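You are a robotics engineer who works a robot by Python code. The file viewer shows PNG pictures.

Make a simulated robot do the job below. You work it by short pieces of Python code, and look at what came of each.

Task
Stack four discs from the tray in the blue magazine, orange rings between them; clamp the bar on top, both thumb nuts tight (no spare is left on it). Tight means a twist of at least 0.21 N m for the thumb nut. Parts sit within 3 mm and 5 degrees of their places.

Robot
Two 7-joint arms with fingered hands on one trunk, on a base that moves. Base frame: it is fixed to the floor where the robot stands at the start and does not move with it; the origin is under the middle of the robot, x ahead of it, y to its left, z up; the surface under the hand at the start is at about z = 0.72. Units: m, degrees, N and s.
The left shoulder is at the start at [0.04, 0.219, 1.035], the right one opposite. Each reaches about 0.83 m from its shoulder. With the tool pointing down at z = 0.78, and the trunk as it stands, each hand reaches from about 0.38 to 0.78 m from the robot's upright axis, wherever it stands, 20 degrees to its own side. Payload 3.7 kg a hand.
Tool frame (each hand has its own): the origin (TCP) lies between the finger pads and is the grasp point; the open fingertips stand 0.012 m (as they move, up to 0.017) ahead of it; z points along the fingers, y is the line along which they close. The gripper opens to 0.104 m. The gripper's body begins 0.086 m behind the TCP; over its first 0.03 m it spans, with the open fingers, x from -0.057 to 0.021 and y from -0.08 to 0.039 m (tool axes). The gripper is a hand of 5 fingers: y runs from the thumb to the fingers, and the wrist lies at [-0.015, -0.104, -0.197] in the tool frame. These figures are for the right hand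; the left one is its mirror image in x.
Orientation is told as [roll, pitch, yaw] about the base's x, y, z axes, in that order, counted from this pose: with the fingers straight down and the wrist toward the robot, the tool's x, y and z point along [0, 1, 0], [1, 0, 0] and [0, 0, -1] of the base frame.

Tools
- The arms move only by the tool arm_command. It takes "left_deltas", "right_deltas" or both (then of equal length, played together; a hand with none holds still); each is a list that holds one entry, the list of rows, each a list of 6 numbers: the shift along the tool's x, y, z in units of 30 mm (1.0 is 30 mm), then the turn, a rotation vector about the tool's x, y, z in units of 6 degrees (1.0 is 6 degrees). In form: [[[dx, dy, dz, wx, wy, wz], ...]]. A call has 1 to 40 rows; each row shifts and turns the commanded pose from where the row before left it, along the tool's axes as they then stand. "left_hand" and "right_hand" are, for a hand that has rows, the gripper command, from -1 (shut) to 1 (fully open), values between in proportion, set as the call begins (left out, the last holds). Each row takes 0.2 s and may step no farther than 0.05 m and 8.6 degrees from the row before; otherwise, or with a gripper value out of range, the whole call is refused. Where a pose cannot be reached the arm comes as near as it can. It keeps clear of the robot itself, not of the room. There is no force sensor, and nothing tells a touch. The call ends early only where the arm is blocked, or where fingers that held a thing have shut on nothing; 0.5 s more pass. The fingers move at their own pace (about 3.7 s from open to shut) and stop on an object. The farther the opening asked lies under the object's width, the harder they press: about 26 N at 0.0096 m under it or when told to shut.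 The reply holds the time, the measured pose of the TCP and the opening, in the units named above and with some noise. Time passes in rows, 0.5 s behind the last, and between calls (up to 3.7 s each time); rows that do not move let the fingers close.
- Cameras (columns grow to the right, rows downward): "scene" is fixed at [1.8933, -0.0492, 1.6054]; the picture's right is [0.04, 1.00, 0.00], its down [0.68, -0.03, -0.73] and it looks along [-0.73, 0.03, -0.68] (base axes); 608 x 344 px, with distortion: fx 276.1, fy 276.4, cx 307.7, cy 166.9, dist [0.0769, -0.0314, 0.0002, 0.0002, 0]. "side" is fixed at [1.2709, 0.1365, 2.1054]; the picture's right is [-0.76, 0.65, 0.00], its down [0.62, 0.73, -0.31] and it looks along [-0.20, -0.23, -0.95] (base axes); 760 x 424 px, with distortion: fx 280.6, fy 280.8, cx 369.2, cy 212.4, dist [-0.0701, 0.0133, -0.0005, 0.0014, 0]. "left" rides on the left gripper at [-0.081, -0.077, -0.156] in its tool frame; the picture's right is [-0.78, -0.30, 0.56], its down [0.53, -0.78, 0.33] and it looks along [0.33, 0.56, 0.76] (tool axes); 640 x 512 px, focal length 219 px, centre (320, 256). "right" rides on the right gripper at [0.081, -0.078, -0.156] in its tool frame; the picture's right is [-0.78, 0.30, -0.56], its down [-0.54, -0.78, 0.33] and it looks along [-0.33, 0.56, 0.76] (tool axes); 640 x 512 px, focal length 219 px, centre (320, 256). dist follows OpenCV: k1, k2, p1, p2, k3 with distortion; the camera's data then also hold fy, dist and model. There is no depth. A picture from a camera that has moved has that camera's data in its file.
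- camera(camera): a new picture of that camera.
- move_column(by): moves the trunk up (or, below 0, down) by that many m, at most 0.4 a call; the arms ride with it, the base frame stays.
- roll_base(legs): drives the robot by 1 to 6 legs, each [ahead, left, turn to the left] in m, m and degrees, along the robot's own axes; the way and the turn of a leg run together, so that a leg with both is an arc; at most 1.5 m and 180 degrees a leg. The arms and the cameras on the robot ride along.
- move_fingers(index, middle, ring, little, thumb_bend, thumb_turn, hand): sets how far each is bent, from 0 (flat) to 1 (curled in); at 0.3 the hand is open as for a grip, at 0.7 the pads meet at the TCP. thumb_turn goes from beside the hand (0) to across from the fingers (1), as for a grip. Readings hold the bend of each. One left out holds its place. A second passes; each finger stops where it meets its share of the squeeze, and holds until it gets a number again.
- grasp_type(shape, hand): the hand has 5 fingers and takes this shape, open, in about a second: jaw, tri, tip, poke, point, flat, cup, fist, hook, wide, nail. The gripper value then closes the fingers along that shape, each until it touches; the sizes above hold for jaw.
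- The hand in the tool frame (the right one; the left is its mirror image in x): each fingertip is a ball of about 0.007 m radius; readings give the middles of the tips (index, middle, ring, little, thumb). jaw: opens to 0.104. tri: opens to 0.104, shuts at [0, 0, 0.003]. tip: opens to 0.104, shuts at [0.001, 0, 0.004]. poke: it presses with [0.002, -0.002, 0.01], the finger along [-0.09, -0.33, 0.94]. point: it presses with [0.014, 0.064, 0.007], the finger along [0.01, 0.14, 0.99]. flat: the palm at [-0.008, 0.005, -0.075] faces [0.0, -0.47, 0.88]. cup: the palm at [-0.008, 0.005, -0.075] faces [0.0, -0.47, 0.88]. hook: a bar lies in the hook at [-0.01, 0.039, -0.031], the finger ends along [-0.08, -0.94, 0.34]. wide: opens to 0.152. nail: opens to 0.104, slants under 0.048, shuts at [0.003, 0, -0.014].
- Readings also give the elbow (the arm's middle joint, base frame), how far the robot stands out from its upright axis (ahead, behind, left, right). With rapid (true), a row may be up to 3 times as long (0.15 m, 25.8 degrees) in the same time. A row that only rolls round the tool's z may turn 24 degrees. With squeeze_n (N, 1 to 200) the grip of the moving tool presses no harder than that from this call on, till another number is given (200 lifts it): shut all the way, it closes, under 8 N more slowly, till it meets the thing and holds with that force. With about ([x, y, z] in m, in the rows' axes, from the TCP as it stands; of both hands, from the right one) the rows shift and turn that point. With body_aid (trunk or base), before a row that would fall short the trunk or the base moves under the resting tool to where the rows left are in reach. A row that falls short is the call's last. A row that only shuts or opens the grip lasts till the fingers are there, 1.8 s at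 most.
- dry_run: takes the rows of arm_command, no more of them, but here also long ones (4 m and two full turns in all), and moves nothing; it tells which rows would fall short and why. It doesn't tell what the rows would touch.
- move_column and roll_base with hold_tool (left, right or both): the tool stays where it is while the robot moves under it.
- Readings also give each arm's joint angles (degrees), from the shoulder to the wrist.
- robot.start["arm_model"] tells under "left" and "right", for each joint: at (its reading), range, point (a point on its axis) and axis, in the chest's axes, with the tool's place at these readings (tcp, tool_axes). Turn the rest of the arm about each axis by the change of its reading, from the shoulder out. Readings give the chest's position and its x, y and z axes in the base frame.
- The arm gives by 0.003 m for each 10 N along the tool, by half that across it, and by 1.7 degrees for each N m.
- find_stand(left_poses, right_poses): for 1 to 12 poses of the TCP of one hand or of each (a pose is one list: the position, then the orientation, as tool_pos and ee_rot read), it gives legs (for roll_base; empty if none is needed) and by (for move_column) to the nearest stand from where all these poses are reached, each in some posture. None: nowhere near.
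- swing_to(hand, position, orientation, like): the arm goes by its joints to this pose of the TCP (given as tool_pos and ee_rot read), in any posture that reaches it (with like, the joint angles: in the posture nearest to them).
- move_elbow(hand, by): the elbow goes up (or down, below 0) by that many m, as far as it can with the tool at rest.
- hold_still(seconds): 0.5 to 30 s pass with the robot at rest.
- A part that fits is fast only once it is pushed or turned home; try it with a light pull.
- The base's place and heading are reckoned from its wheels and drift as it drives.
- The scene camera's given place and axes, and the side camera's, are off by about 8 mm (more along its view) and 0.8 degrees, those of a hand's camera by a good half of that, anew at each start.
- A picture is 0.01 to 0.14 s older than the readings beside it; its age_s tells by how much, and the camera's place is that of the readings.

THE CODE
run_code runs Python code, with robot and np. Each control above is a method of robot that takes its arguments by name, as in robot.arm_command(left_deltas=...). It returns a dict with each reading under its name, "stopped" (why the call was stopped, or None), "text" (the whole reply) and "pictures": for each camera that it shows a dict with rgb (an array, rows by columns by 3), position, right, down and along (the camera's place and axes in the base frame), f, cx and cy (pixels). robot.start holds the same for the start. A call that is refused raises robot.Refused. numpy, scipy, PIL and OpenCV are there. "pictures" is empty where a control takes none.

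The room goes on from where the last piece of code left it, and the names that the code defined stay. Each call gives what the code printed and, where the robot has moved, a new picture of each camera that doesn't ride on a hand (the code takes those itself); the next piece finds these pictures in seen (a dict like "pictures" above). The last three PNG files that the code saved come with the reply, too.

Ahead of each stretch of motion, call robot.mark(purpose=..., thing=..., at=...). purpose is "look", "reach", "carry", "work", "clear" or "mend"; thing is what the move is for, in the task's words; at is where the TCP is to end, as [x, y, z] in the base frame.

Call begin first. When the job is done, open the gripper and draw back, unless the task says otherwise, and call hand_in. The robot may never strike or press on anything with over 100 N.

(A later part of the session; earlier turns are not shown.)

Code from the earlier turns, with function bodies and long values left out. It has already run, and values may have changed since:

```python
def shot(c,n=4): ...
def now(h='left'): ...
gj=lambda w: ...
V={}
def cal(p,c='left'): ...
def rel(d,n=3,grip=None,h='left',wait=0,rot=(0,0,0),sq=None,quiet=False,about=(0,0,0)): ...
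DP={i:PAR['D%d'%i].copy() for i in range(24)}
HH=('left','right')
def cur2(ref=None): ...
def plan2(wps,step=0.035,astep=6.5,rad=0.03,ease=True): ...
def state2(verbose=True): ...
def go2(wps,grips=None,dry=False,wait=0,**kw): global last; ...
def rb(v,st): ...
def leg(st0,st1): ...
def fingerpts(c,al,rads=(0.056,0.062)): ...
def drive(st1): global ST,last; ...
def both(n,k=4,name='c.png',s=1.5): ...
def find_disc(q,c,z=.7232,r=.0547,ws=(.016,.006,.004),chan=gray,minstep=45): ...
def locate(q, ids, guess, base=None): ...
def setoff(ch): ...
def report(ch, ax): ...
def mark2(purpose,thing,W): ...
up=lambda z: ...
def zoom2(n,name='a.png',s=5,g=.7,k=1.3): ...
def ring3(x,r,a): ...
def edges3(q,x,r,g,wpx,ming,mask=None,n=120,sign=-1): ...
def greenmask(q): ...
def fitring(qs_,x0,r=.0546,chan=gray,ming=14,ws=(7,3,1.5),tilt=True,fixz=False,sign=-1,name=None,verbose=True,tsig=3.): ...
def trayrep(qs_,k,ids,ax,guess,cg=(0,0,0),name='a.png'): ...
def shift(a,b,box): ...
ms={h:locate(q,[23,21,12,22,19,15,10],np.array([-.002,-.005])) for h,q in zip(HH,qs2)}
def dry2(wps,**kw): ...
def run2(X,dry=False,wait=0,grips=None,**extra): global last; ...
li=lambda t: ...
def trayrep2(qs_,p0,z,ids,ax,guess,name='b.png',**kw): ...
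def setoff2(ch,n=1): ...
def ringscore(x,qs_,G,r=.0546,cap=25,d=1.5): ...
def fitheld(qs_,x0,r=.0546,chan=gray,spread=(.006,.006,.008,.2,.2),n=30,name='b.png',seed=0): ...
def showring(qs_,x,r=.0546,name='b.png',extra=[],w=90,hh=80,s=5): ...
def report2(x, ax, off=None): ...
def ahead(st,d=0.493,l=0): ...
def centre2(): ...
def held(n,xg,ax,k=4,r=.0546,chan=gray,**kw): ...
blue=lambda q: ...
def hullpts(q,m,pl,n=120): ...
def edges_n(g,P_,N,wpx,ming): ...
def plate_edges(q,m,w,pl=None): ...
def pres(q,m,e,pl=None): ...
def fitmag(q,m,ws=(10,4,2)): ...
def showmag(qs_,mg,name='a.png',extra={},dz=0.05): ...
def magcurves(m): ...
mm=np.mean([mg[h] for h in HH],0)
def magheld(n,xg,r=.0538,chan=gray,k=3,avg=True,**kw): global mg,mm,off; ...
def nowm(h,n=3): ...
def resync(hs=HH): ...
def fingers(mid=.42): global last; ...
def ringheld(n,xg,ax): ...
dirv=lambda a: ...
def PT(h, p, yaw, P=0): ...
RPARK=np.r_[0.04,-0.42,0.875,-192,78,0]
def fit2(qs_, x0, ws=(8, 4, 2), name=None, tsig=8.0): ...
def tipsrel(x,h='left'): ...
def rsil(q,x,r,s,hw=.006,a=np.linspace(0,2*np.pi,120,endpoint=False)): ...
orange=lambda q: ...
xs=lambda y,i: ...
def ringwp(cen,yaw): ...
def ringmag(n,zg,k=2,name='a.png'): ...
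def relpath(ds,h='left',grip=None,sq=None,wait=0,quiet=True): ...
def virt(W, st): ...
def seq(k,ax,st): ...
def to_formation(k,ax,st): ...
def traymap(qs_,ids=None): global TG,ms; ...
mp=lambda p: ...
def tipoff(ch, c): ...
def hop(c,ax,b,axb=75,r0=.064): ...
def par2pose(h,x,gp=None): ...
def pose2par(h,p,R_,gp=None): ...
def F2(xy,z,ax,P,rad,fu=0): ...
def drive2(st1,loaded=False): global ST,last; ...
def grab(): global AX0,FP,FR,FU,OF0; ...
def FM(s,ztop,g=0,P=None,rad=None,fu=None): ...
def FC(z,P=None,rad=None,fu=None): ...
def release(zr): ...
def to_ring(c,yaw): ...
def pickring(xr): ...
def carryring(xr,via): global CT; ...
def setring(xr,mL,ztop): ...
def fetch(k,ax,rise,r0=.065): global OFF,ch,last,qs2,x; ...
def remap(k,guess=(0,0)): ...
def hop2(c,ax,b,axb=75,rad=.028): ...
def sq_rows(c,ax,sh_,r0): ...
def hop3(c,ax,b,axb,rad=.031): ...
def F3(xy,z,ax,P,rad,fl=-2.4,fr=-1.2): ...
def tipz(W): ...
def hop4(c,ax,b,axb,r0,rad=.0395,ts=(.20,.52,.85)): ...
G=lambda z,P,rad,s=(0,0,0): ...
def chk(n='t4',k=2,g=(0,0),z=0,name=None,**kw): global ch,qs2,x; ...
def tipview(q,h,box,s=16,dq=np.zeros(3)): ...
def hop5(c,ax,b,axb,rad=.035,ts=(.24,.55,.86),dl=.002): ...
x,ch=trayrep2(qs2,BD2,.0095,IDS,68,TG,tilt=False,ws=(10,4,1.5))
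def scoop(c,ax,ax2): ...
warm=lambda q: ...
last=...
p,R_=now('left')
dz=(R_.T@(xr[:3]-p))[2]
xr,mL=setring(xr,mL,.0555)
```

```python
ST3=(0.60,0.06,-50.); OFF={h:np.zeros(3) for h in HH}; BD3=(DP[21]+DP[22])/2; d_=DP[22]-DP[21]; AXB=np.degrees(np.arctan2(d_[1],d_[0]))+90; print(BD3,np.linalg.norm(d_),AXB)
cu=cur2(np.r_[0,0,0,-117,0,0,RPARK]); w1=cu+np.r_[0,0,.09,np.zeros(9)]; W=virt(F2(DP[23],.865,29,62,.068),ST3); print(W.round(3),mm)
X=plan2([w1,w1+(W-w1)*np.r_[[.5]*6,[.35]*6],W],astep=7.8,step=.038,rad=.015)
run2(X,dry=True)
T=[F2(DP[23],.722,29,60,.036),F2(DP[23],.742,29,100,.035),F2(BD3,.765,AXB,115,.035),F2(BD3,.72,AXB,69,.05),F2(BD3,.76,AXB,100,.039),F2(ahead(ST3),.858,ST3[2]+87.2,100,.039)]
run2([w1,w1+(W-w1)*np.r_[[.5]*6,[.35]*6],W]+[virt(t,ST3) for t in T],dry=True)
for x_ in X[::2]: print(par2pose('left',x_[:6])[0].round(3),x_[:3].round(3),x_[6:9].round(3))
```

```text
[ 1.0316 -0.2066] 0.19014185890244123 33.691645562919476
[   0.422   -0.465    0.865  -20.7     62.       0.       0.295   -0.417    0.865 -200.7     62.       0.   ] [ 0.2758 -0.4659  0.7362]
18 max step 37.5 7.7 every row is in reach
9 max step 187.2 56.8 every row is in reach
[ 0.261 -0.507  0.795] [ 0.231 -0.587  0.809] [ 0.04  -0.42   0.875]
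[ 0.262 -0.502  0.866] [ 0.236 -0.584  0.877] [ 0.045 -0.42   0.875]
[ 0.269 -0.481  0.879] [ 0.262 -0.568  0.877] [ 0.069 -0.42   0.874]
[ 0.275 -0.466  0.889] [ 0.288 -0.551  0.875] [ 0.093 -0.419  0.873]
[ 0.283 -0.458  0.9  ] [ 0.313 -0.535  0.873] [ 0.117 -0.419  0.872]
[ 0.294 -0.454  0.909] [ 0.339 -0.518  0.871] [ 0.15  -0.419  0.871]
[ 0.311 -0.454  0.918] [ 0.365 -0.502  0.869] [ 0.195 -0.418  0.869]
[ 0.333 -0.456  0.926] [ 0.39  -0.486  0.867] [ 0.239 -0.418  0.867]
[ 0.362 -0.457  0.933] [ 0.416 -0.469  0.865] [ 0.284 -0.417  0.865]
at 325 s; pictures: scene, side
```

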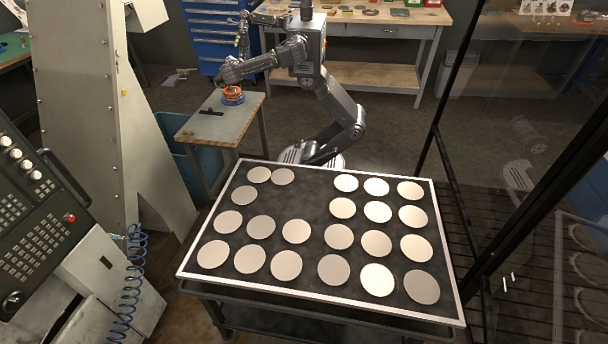

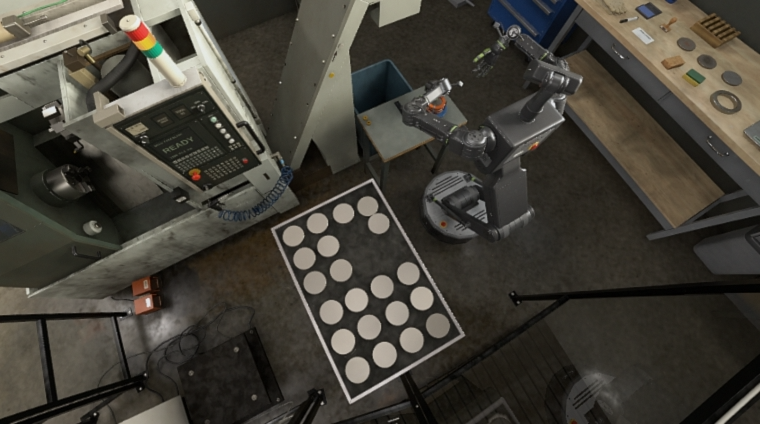

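```python
ax=29; DISC=23; IDS=[16,22,21,20,13,23,10,12]
W=virt(F2(DP[23],.865,ax,64,.070),ST3); X=plan2([w1,w1+(W-w1)*np.r_[[.5]*6,[.35]*6],W],astep=7.8,step=.038,rad=.015)
if run2(X,dry=True):
    mark2('clear','orange ring',X[-1]); run2(X,grips={'left':gj(0.085)},squeeze_n=200)
    V['m13L'],V['m13R']=shot('left',1),shot('right',1)
    mark2('reach','disc',F2(DP[23],.74,ax,60,.06))
    last=robot.move_fingers(index=0.1,middle=0.40,ring=0.1,little=0.1,thumb_turn=0.70,hand='left')
    last=robot.move_fingers(index=0.1,middle=0.40,ring=0.1,hand='right')
    drive2(ST3); print(last['left_fingertips'],last['right_fingertips'])
    qs2=both('t1',k=1,name=None); traymap(qs2); traymap(qs2); c=mp(DP[23]); tipoff({h:ms[h](DP[23]) for h in HH},c); FL,FRt=-1.2,-1.0
    X=plan2([G(.05,61,.063),G(.014,60,(.060,.061))],step=.04)
    if run2(X,dry=True):
        run2(X); qs2=both('t2',k=2); traymap(qs2); chk(k=3)
```

```text
18 max step 37.8 7.8 every row is in reach
t 329.5 rows 18 stop None {}
  left err mm [-2.1 -0.1 -1.9] deg [ 0.17 -0.24  0.01] mid [ 0.4132 -0.4636  0.9578] ring [ 0.4244 -0.4505  0.9651] q [73, 45, -67, 95, -79, 86, -53] el z 1.0587
  right err mm [-2.6 -2.9  1.4] deg [-0.   -0.35 -0.1 ] mid [ 0.3222 -0.4357  0.8938] ring [ 0.3002 -0.4021  0.8672] q [74, 24, -69, 102, -100, 79, -6] el z 1.0421
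t 335.3 leg [ 0.034  0.259 49.7  ] at (0.5985, 0.0555, -49.4) None None
  left err mm [-6.   2.5  0. ] deg [ 0.12 -0.22  0.1 ] mid [ 0.9895 -0.2139  0.8927] ring [ 1.0099 -0.1803  0.8637] q [73, 45, -67, 95, -79, 86, -53] el z 1.0569
  right err mm [-5.2  0.5  1. ] deg [ 0.06 -0.6   0.45] mid [ 0.925  -0.2528  0.8938] ring [ 0.8877 -0.2522  0.8656] q [74, 24, -69, 102, -99, 79, -6] el z 1.0417
[[-0.0101, 0.085, -0.0131], [0.012, 0.0458, 0.0042], [0.0311, 0.0868, -0.0141], [0.0502, 0.0714, -0.0298], [-0.0443, -0.0521, -0.0041]] [[0.0094, 0.0851, -0.0133], [-0.0118, 0.0466, 0.0031], [-0.0306, 0.0861, -0.0132], [-0.0499, 0.0711, -0.0301], [0.0001, -0.0203, 0.0032]]
  tray [22, 23, 10, 12] [ -2.8  12.  725.5] 1.34 rms 0.18
  tray [16, 22, 20, 13, 23, 12] [ -0.   13.5 725.4] 1.5 rms 0.19
  tray [22, 23, 10, 12] [ -2.8  12.  725.5] 1.34 rms 0.19
  tray [16, 22, 20, 13, 23, 12] [ -0.1  13.5 725.6] 1.5 rms 0.19
  OFF {'left': array([ 5.5, -2.2,  0.5]), 'right': array([ 5.9, -1.3, -0.8])}
5 max step 33.2 1.1 every row is in reach
t 336.9 rows 5 stop None {}
  left err mm [-6.1  4.2 -2.6] deg [ 0.18 -0.01  0.06] mid [ 0.9851 -0.2108  0.7628] ring [ 1.0073 -0.176   0.7367] q [63, 42, -73, 91, -90, 76, -58] el z 1.0118
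  right err mm [-2.2  2.9  1.5] deg [-0.1  -0.58  0.36] mid [ 0.9435 -0.2365  0.7658] ring [ 0.9043 -0.2361  0.7403] q [64, 18, -78, 92, -110, 71, -8] el z 0.9878
  tray [22, 23, 12] [ -2.1  11.9 723.6] 1.3 rms 0.27
  tray [16, 22, 20, 13, 23, 12] [  1.3  14.1 725.3] 1.46 rms 0.23
  tray [22, 12] [ -3.4  12.7 723.8] 1.28 rms 0.29
  tray [16, 22, 20, 13, 12] [  1.1  15.1 725.4] 1.39 rms 0.2
   ring fit [ 0.9646 -0.2254  0.7246] tilt [0. 0.] inliers [80, 94]
   from guess [-0.1 -0.6 -0. ] hand offsets {'left': array([-1.5,  0.3, -0.8]), 'right': array([ 1.5, -0.3,  0.8])}
  left index [60.6 19.7 13.2] r 63.7 ring [ 62.4 -21.5  12.9] r 66.0 mid [26. -2. 39.] thumb [-15.  56. 127.] rigid [61.1 -0.8 13.5]
  right index [58.4 19.2 14.7] r 61.5 ring [ 59.1 -20.8  14.9] r 62.6 mid [25. -1. 40.] thumb [-9. 12. 98.] rigid [58.6 -0.8 15.1]
    left [[-10.1, 85.0, -13.1], [31.1, 86.8, -14.1]] [0.1, 0.4, 0.1, 0.1, 0.33, 0.75]
    right [[9.4, 85.1, -13.3], [-30.6, 86.1, -13.2]] [0.1, 0.4, 0.11, 0.1, 0.42, 1.0]
at 337 s; pictures: scene, side, c.png, b.png
```

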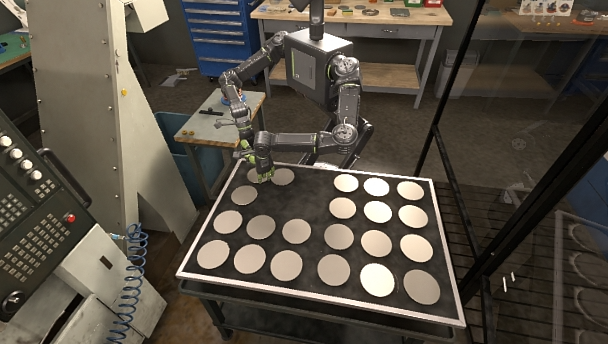

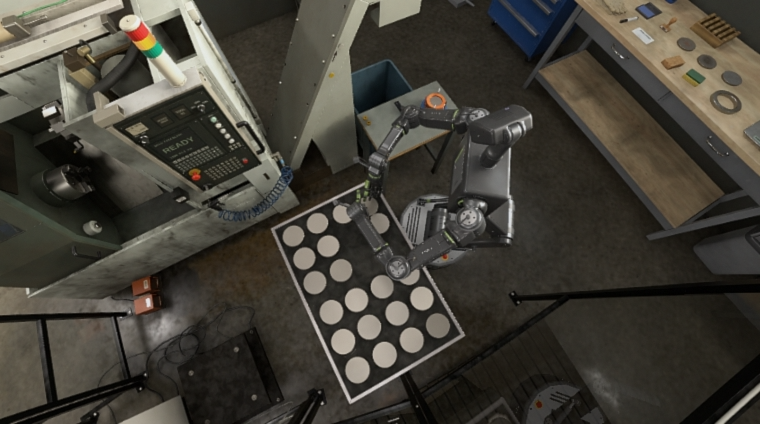

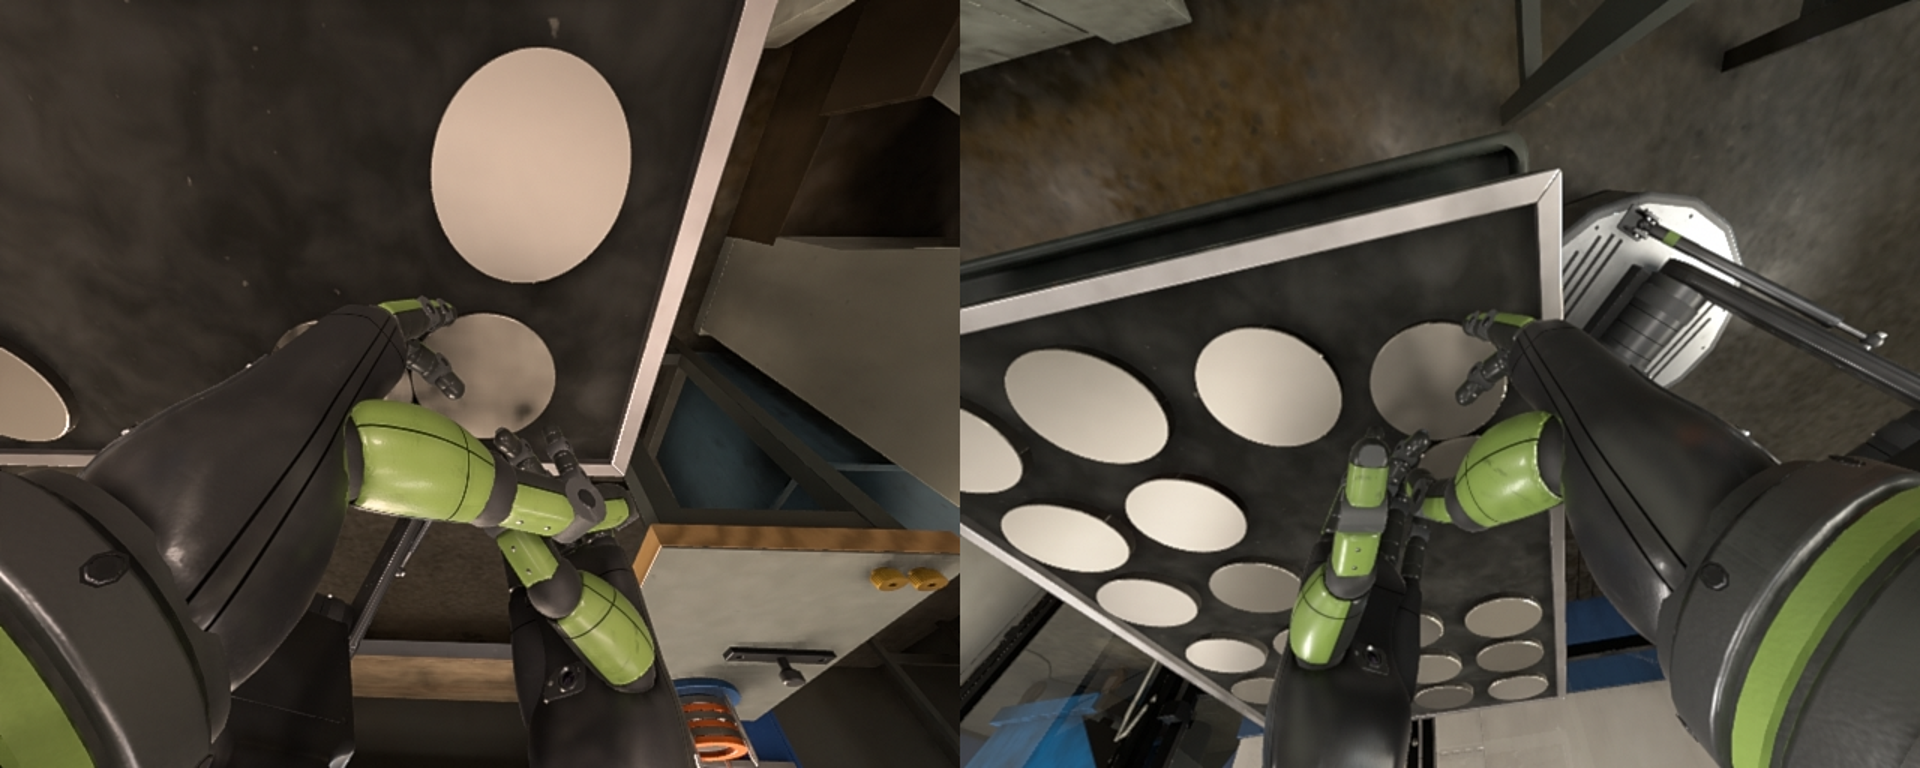

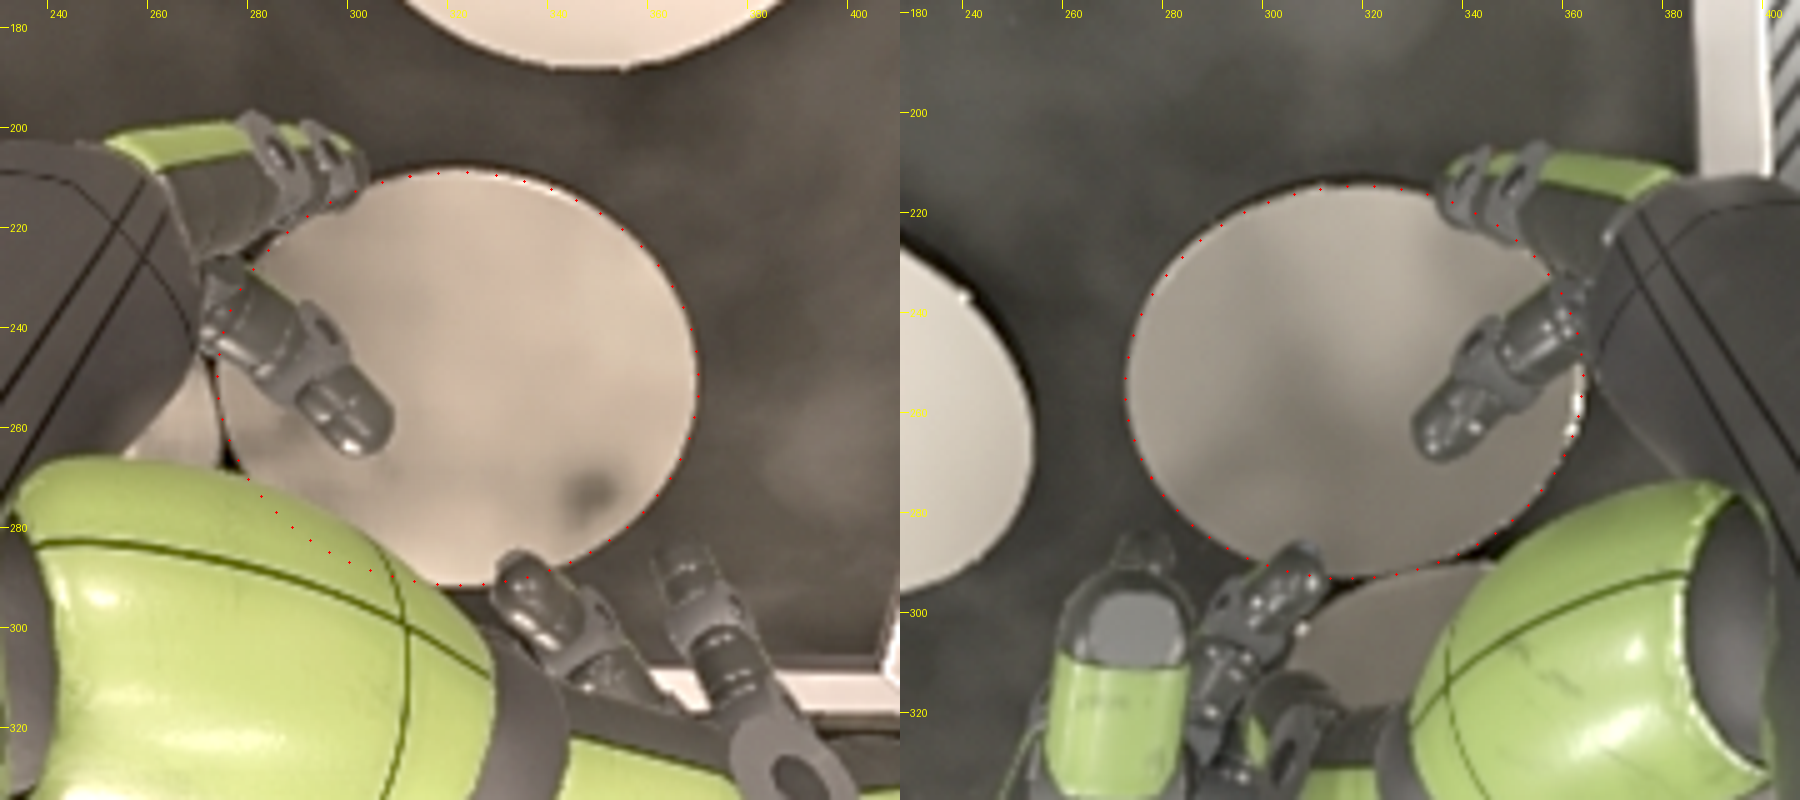

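```python
c=x[:3].copy(); tipoff(ch,c); u=dirv(ax); FL,FRt=-1.6,-1.0
X=[G(.006,60,(.059,.0585)),G(-.0005,60,.0575),G(-.0018,60,.054),G(-.003,60,.049),G(-.003,60,.042),G(-.0028,60,.036)]
if run2(X,dry=True):
    mark2('reach','disc',X[-1]); run2(X,wait=1); chk(k=3)
```

```text
OFF {'left': array([ 4.5, -4. ,  2.5]), 'right': array([ 4.2, -3.4, -0.7])}
6 max step 8.9 0.4 every row is in reach
t 338.8 rows 6 stop None {}
  left err mm [ 3.2  7.3 -3.3] deg [-2.92 -0.13  0.18] mid [ 0.9746 -0.2201  0.7473] ring [ 1.0008 -0.1806  0.7219] q [63, 38, -75, 90, -94, 76, -54] el z 1.0053
  right err mm [-11.1  -2.7   0.3] deg [-2.13 -0.64  0.63] mid [ 0.9535 -0.2324  0.7478] ring [ 0.9084 -0.234   0.7231] q [64, 14, -80, 87, -111, 71, -9] el z 0.9829
  tray [22, 12] [ -3.4  12.  723.9] 1.52 rms 0.18
  tray [16, 22, 20, 13, 12] [  1.2  14.4 724.7] 1.34 rms 0.26
   ring fit [ 0.9648 -0.2252  0.7243] tilt [ 0. -0.] inliers [54, 28]
   from guess [-0.3  0.3 -0. ] hand offsets {'left': array([-1.1, -0. , -0.4]), 'right': array([1.1, 0. , 0.4])}
  left index [54.1 21.4 -1.9] r 58.2 ring [ 54.1 -21.   -2. ] r 58.0 mid [12.  1. 23.] thumb [-34.  59. 109.] rigid [48.3  1.7 -0.1]
  right index [55.3 22.1 -3. ] r 59.5 ring [ 54.6 -20.2  -1.6] r 58.2 mid [14.  0. 23.] thumb [-19.  14.  79.] rigid [48.8  0.8 -1. ]
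    left [[-9.3, 89.5, -17.6], [33.1, 90.5, -17.0]] [0.05, 0.4, 0.06, 0.1, 0.33, 0.77]
    right [[10.7, 89.9, -18.1], [-31.6, 89.4, -17.4]] [0.05, 0.4, 0.07, 0.1, 0.4, 1.0]
at 339 s; pictures: scene, side, b.png
```

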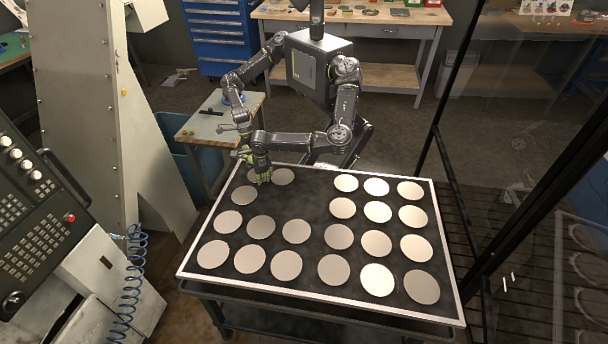

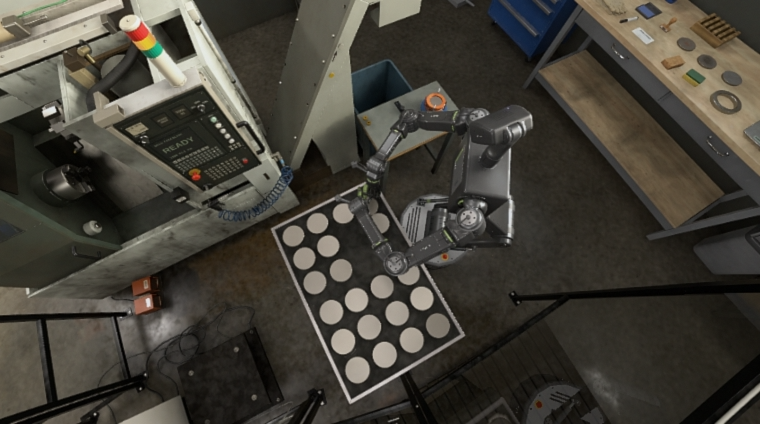

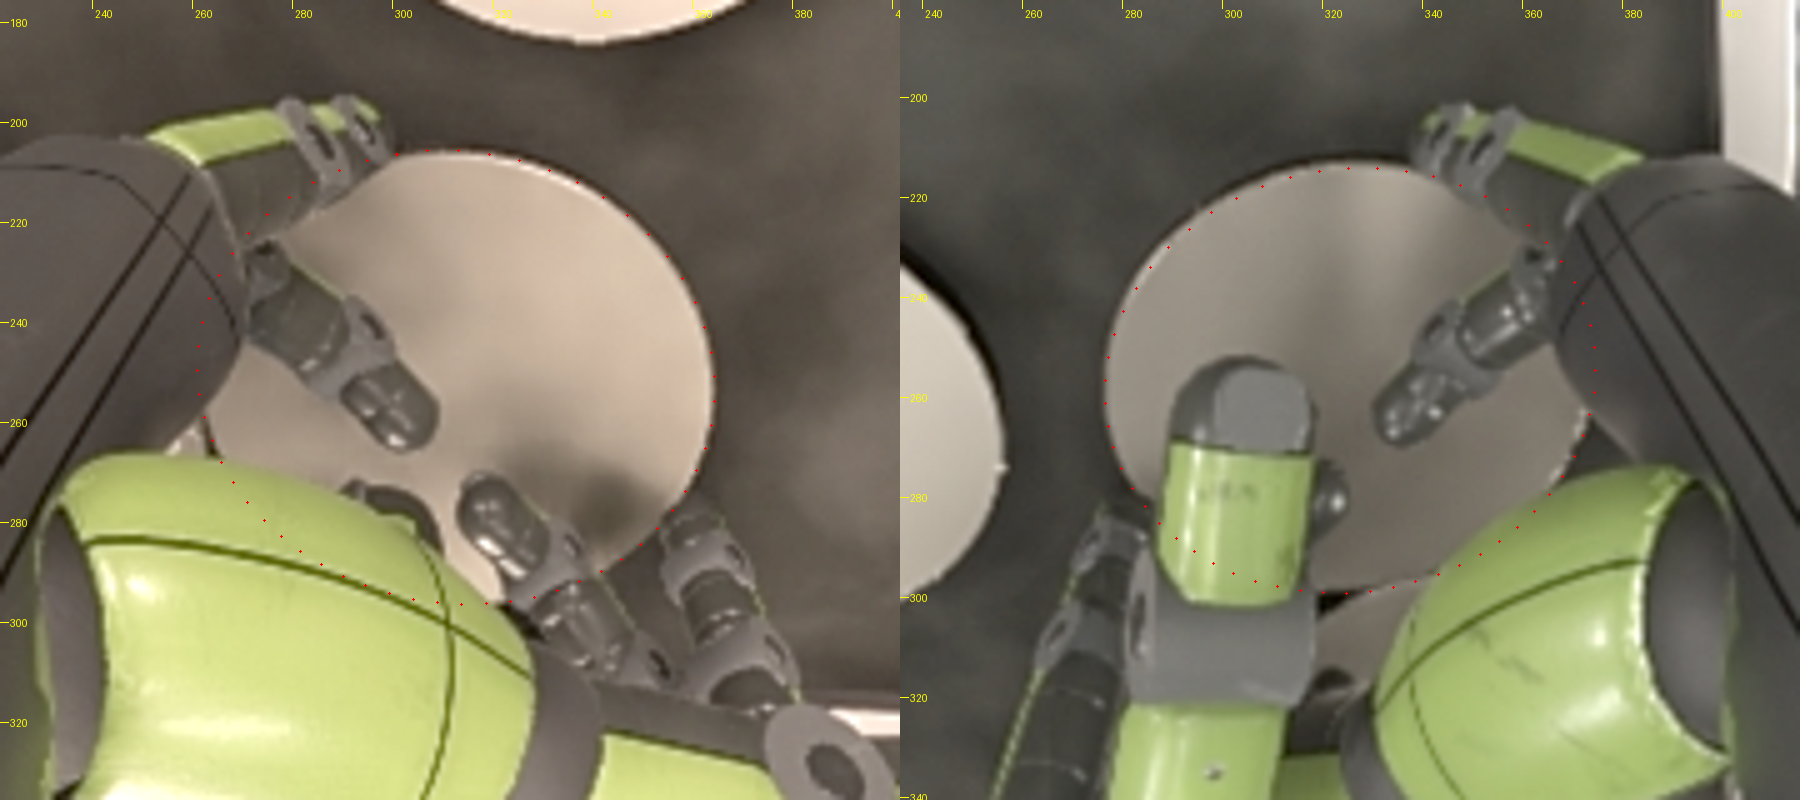

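```python
X=[G(.0020,68.3,.035),G(.0052,76.6,.0345),G(.0087,84.9,.0345),G(.0127,93.2,.0345),G(.0175,100,.0345)]
if run2(X,dry=True):
    mark2('carry','disc',X[-1]); run2(X); chk(k=1,z=.006,name=None,tilt=True,fixz=False,ws=(9,4,1.5)); report2(x,ax,{h:ch[h]-x[:3] for h in HH})
```

```text
5 max step 15.1 8.3 every row is in reach
t 340.4 rows 5 stop None {}
  left err mm [ 4.   5.  -3.9] deg [-3.21 -0.35  0.2 ] mid [ 0.996  -0.2114  0.782 ] ring [ 0.9951 -0.1854  0.7407] q [48, 43, -57, 68, -58, 79, -92] el z 0.9635
  right err mm [-14.2  -6.9  -9.4] deg [-4.07 -0.34  1.01] mid [ 0.929  -0.2484  0.7726] ring [ 0.9023 -0.2394  0.7246] q [42, 35, -66, 98, -91, 38, -42] el z 0.9272
  tray [22] [  1.6  11.3 722.7] 0.0 rms 0.11
  tray [16, 22, 20] [  2.6  13.8 722.6] 1.61 rms 0.14
   ring fit [ 0.964  -0.226   0.7358] tilt [ 1.2 -1.5] inliers [40, 29]
   from guess [-0.4 -0.3 13.2] hand offsets {'left': array([-0. ,  1.9,  0.1]), 'right': array([ 0. , -1.9, -0.1])}
  left index [46.5 24.7  3.2] r 52.7 ring [ 46.  -18.7   4.9] r 49.7 mid [34.  4. 46.] thumb [ 54.  63. 141.] rigid [47.1  4.9  4.7]
  right index [ 57.5  23.2 -11.7] r 62.0 ring [ 59.6 -19.8 -11.1] r 62.8 mid [41.  1. 37.] thumb [ 49.  15. 101.] rigid [52.8  0.9 -3.4]
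    left [[-9.5, 86.4, -12.9], [34.0, 85.9, -12.6]] [0.09, 0.4, 0.1, 0.1, 0.33, 0.76]
    right [[11.9, 92.3, -18.8], [-31.1, 93.0, -20.7]] [0.03, 0.4, 0.04, 0.1, 0.41, 1.0]
  left side up by 1.9 deg; front up by -0.4
  left index [47. 25.  2.] r 53.0 ring [ 46. -19.   3.] r 50.0 mid [36.  4. 45.] little [ 65. -35.  15.] [0.09, 0.4, 0.1, 0.1, 0.33, 0.76]
  right index [ 58.  23. -10.] r 62.0 ring [ 60. -20.  -9.] r 63.0 mid [39.  1. 38.] little [ 71. -38.  12.] [0.03, 0.4, 0.04, 0.1, 0.41, 1.0]
at 340 s; pictures: scene, side, b.png
```

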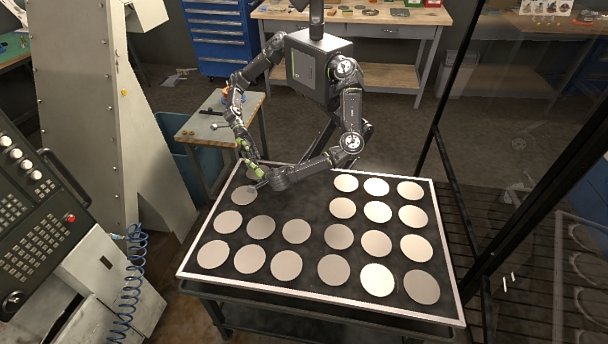

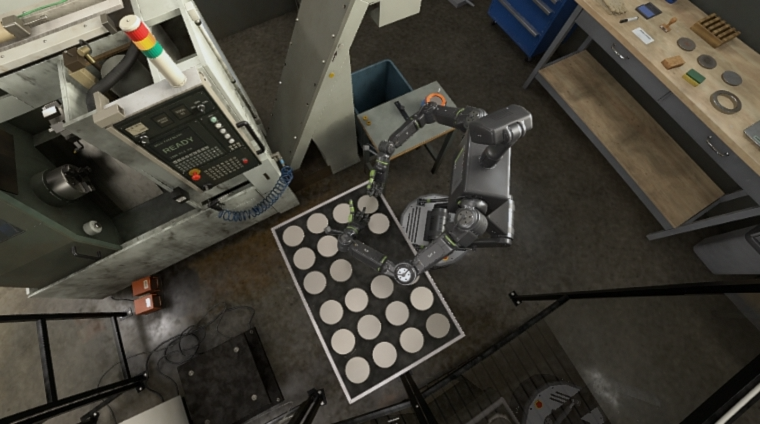

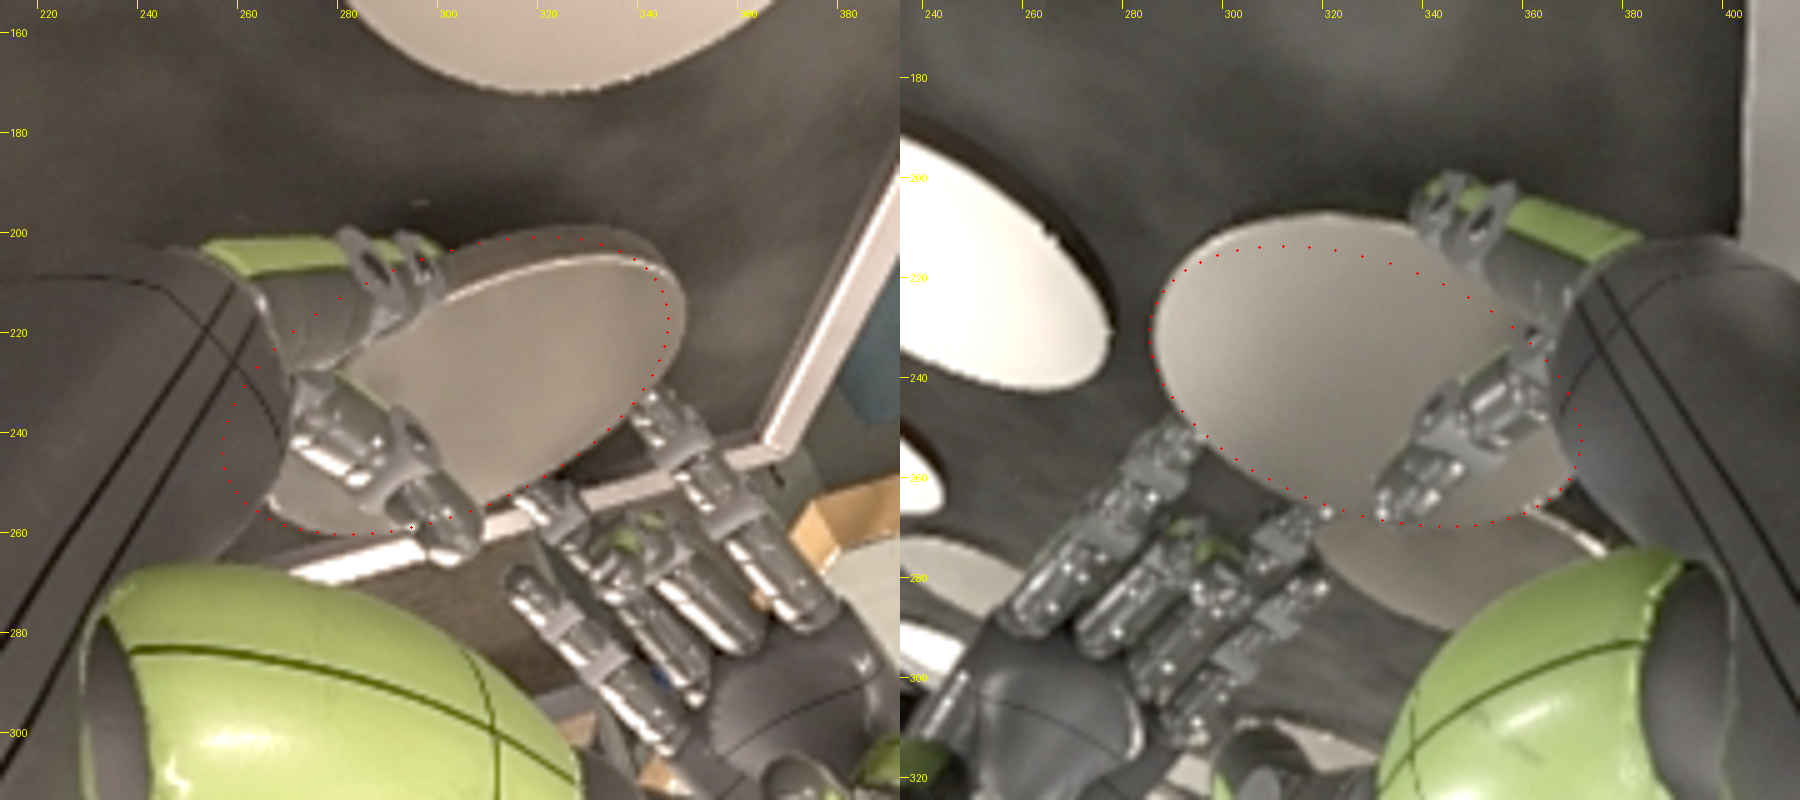

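```python
f_=dirv(ax-90); xh=fitheld(qs2,np.r_[x[:3]-.003*u,(np.radians(9)*f_)[:2]],r=.0542); report2(xh,ax); print(centre2())
for k in (21,22):
    for h,q in zip(HH,qs2):
        print(k,h,find_disc(q,mp(DP[k])[:2],ws=(.008,.004))[:2],ms[h](DP[k]))
```

```text
held [ 0.9584 -0.2321  0.7365] tilt [ 5.9 -6.1] score 96.5
  left side up by 8.2 deg; front up by -2.2
  left index [55. 20. -5.] r 59.0 ring [ 55. -23.  -5.] r 59.0 mid [49. -2. 39.] little [ 75. -39.   5.] [0.09, 0.4, 0.1, 0.1, 0.33, 0.76]
  right index [52. 23. -4.] r 56.0 ring [ 54. -20.  -5.] r 58.0 mid [28. -1. 40.] little [ 62. -39.  17.] [0.03, 0.4, 0.04, 0.1, 0.41, 1.0]
[ 0.9689 -0.2291  0.743 ]
21 left (array([ 0.9777, -0.119 ]), np.int64(26)) [ 0.9769 -0.1166  0.7236]
21 right (None, 0) [ 0.9794 -0.1174  0.7253]
22 left (array([ 1.0865, -0.2742]), np.int64(102)) [ 1.0859 -0.2724  0.7236]
22 right (array([ 1.0867, -0.2753]), np.int64(110)) [ 1.0889 -0.2729  0.7253]
at 340 s; pictures: b.png
```

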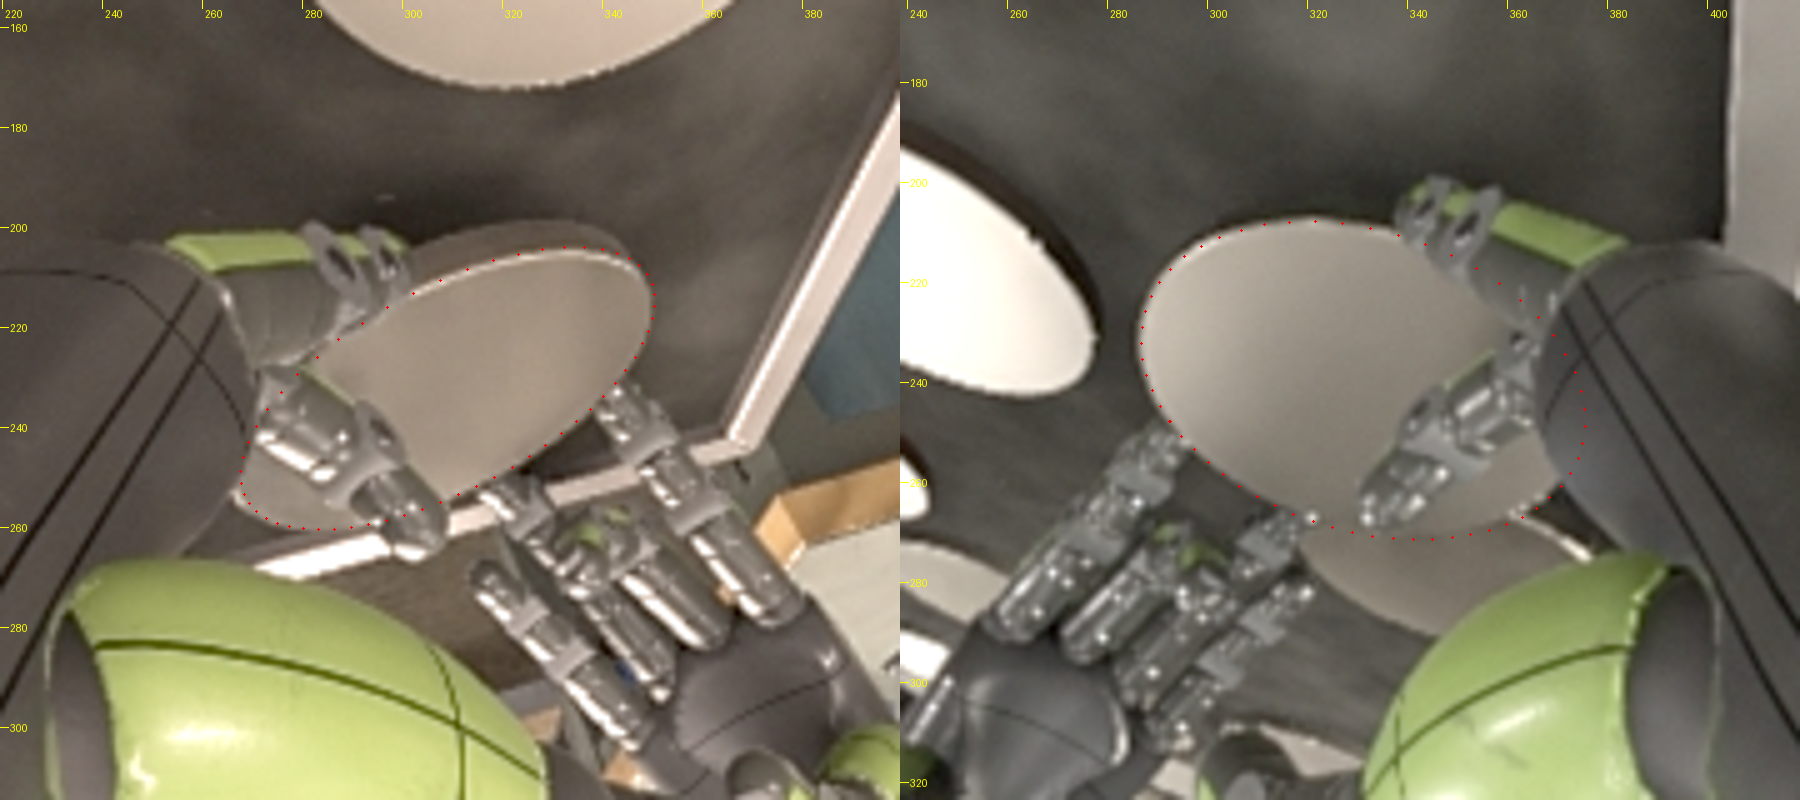

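```python
AXB=35.; B3=np.r_[1.0322,-0.1966,c[2]]; b=B3+.007*dirv(AXB)-.0025*dirv(AXB-90); DL=.0055
def Hh(t,z,P,r,k=1,kf=1): return F3(c[:2]+(b[:2]-c[:2])*t,c[2]+z,ax+(AXB-ax)*t,P,r,(FL+1.2)*kf,(FRt+1.2)*kf)+np.r_[0,0,-DL*k,0,0,0,0,0,DL*k,0,0,0]
X=[Hh(.03,.024,102,.0345,.7),Hh(.30,.028,103,.0345),Hh(.66,.028,104,.0345),Hh(.93,.024,104,.0345),Hh(1,.019,104,.0345)]
if run2(X,dry=True):
    mark2('carry','disc',X[-1]); run2(X); qs2,xh=held('t5',np.r_[B3+up(.012),0,0],AXB,k=1,r=.0542)
    for k in (21,22):
        for h,q in zip(HH,qs2): print(k,h,find_disc(q,mp(DP[k])[:2],ws=(.008,.004))[:2])
```

```text
5 max step 30.5 2.4 every row is in reach
t 341.9 rows 5 stop None {}
  left err mm [ 4.4  9.  -8.6] deg [-3.6  -0.17  0.08] mid [ 1.0689 -0.1676  0.7737] ring [ 1.0627 -0.1441  0.7313] q [46, 46, -52, 56, -52, 85, -103] el z 0.9623
  right err mm [-13.9  -6.8  -5.5] deg [-3.75 -0.33  0.64] mid [ 1.0002 -0.2171  0.7837] ring [ 0.9778 -0.2097  0.7363] q [45, 22, -65, 84, -84, 41, -55] el z 0.9146
   held [ 1.0333 -0.193   0.7382] tilt [0.7 1.6] score 78.5
  left side up by -0.9 deg; front up by -1.5
  left index [54. 21. -5.] r 58.0 ring [ 52. -23.  -7.] r 57.0 mid [43. -1. 36.] little [ 72. -39.   5.] [0.09, 0.4, 0.1, 0.1, 0.33, 0.74]
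  right index [54. 25. -3.] r 59.0 ring [ 55. -18.  -3.] r 58.0 mid [42. -0. 45.] little [ 70. -38.  14.] [0.04, 0.4, 0.05, 0.1, 0.41, 1.0]
21 left (None, 0)
21 right (None, 0)
22 left (array([ 1.0881, -0.2724]), np.int64(85))
22 right (array([ 1.0919, -0.2722]), np.int64(76))
at 342 s; pictures: scene, side, c.png, b.png
```

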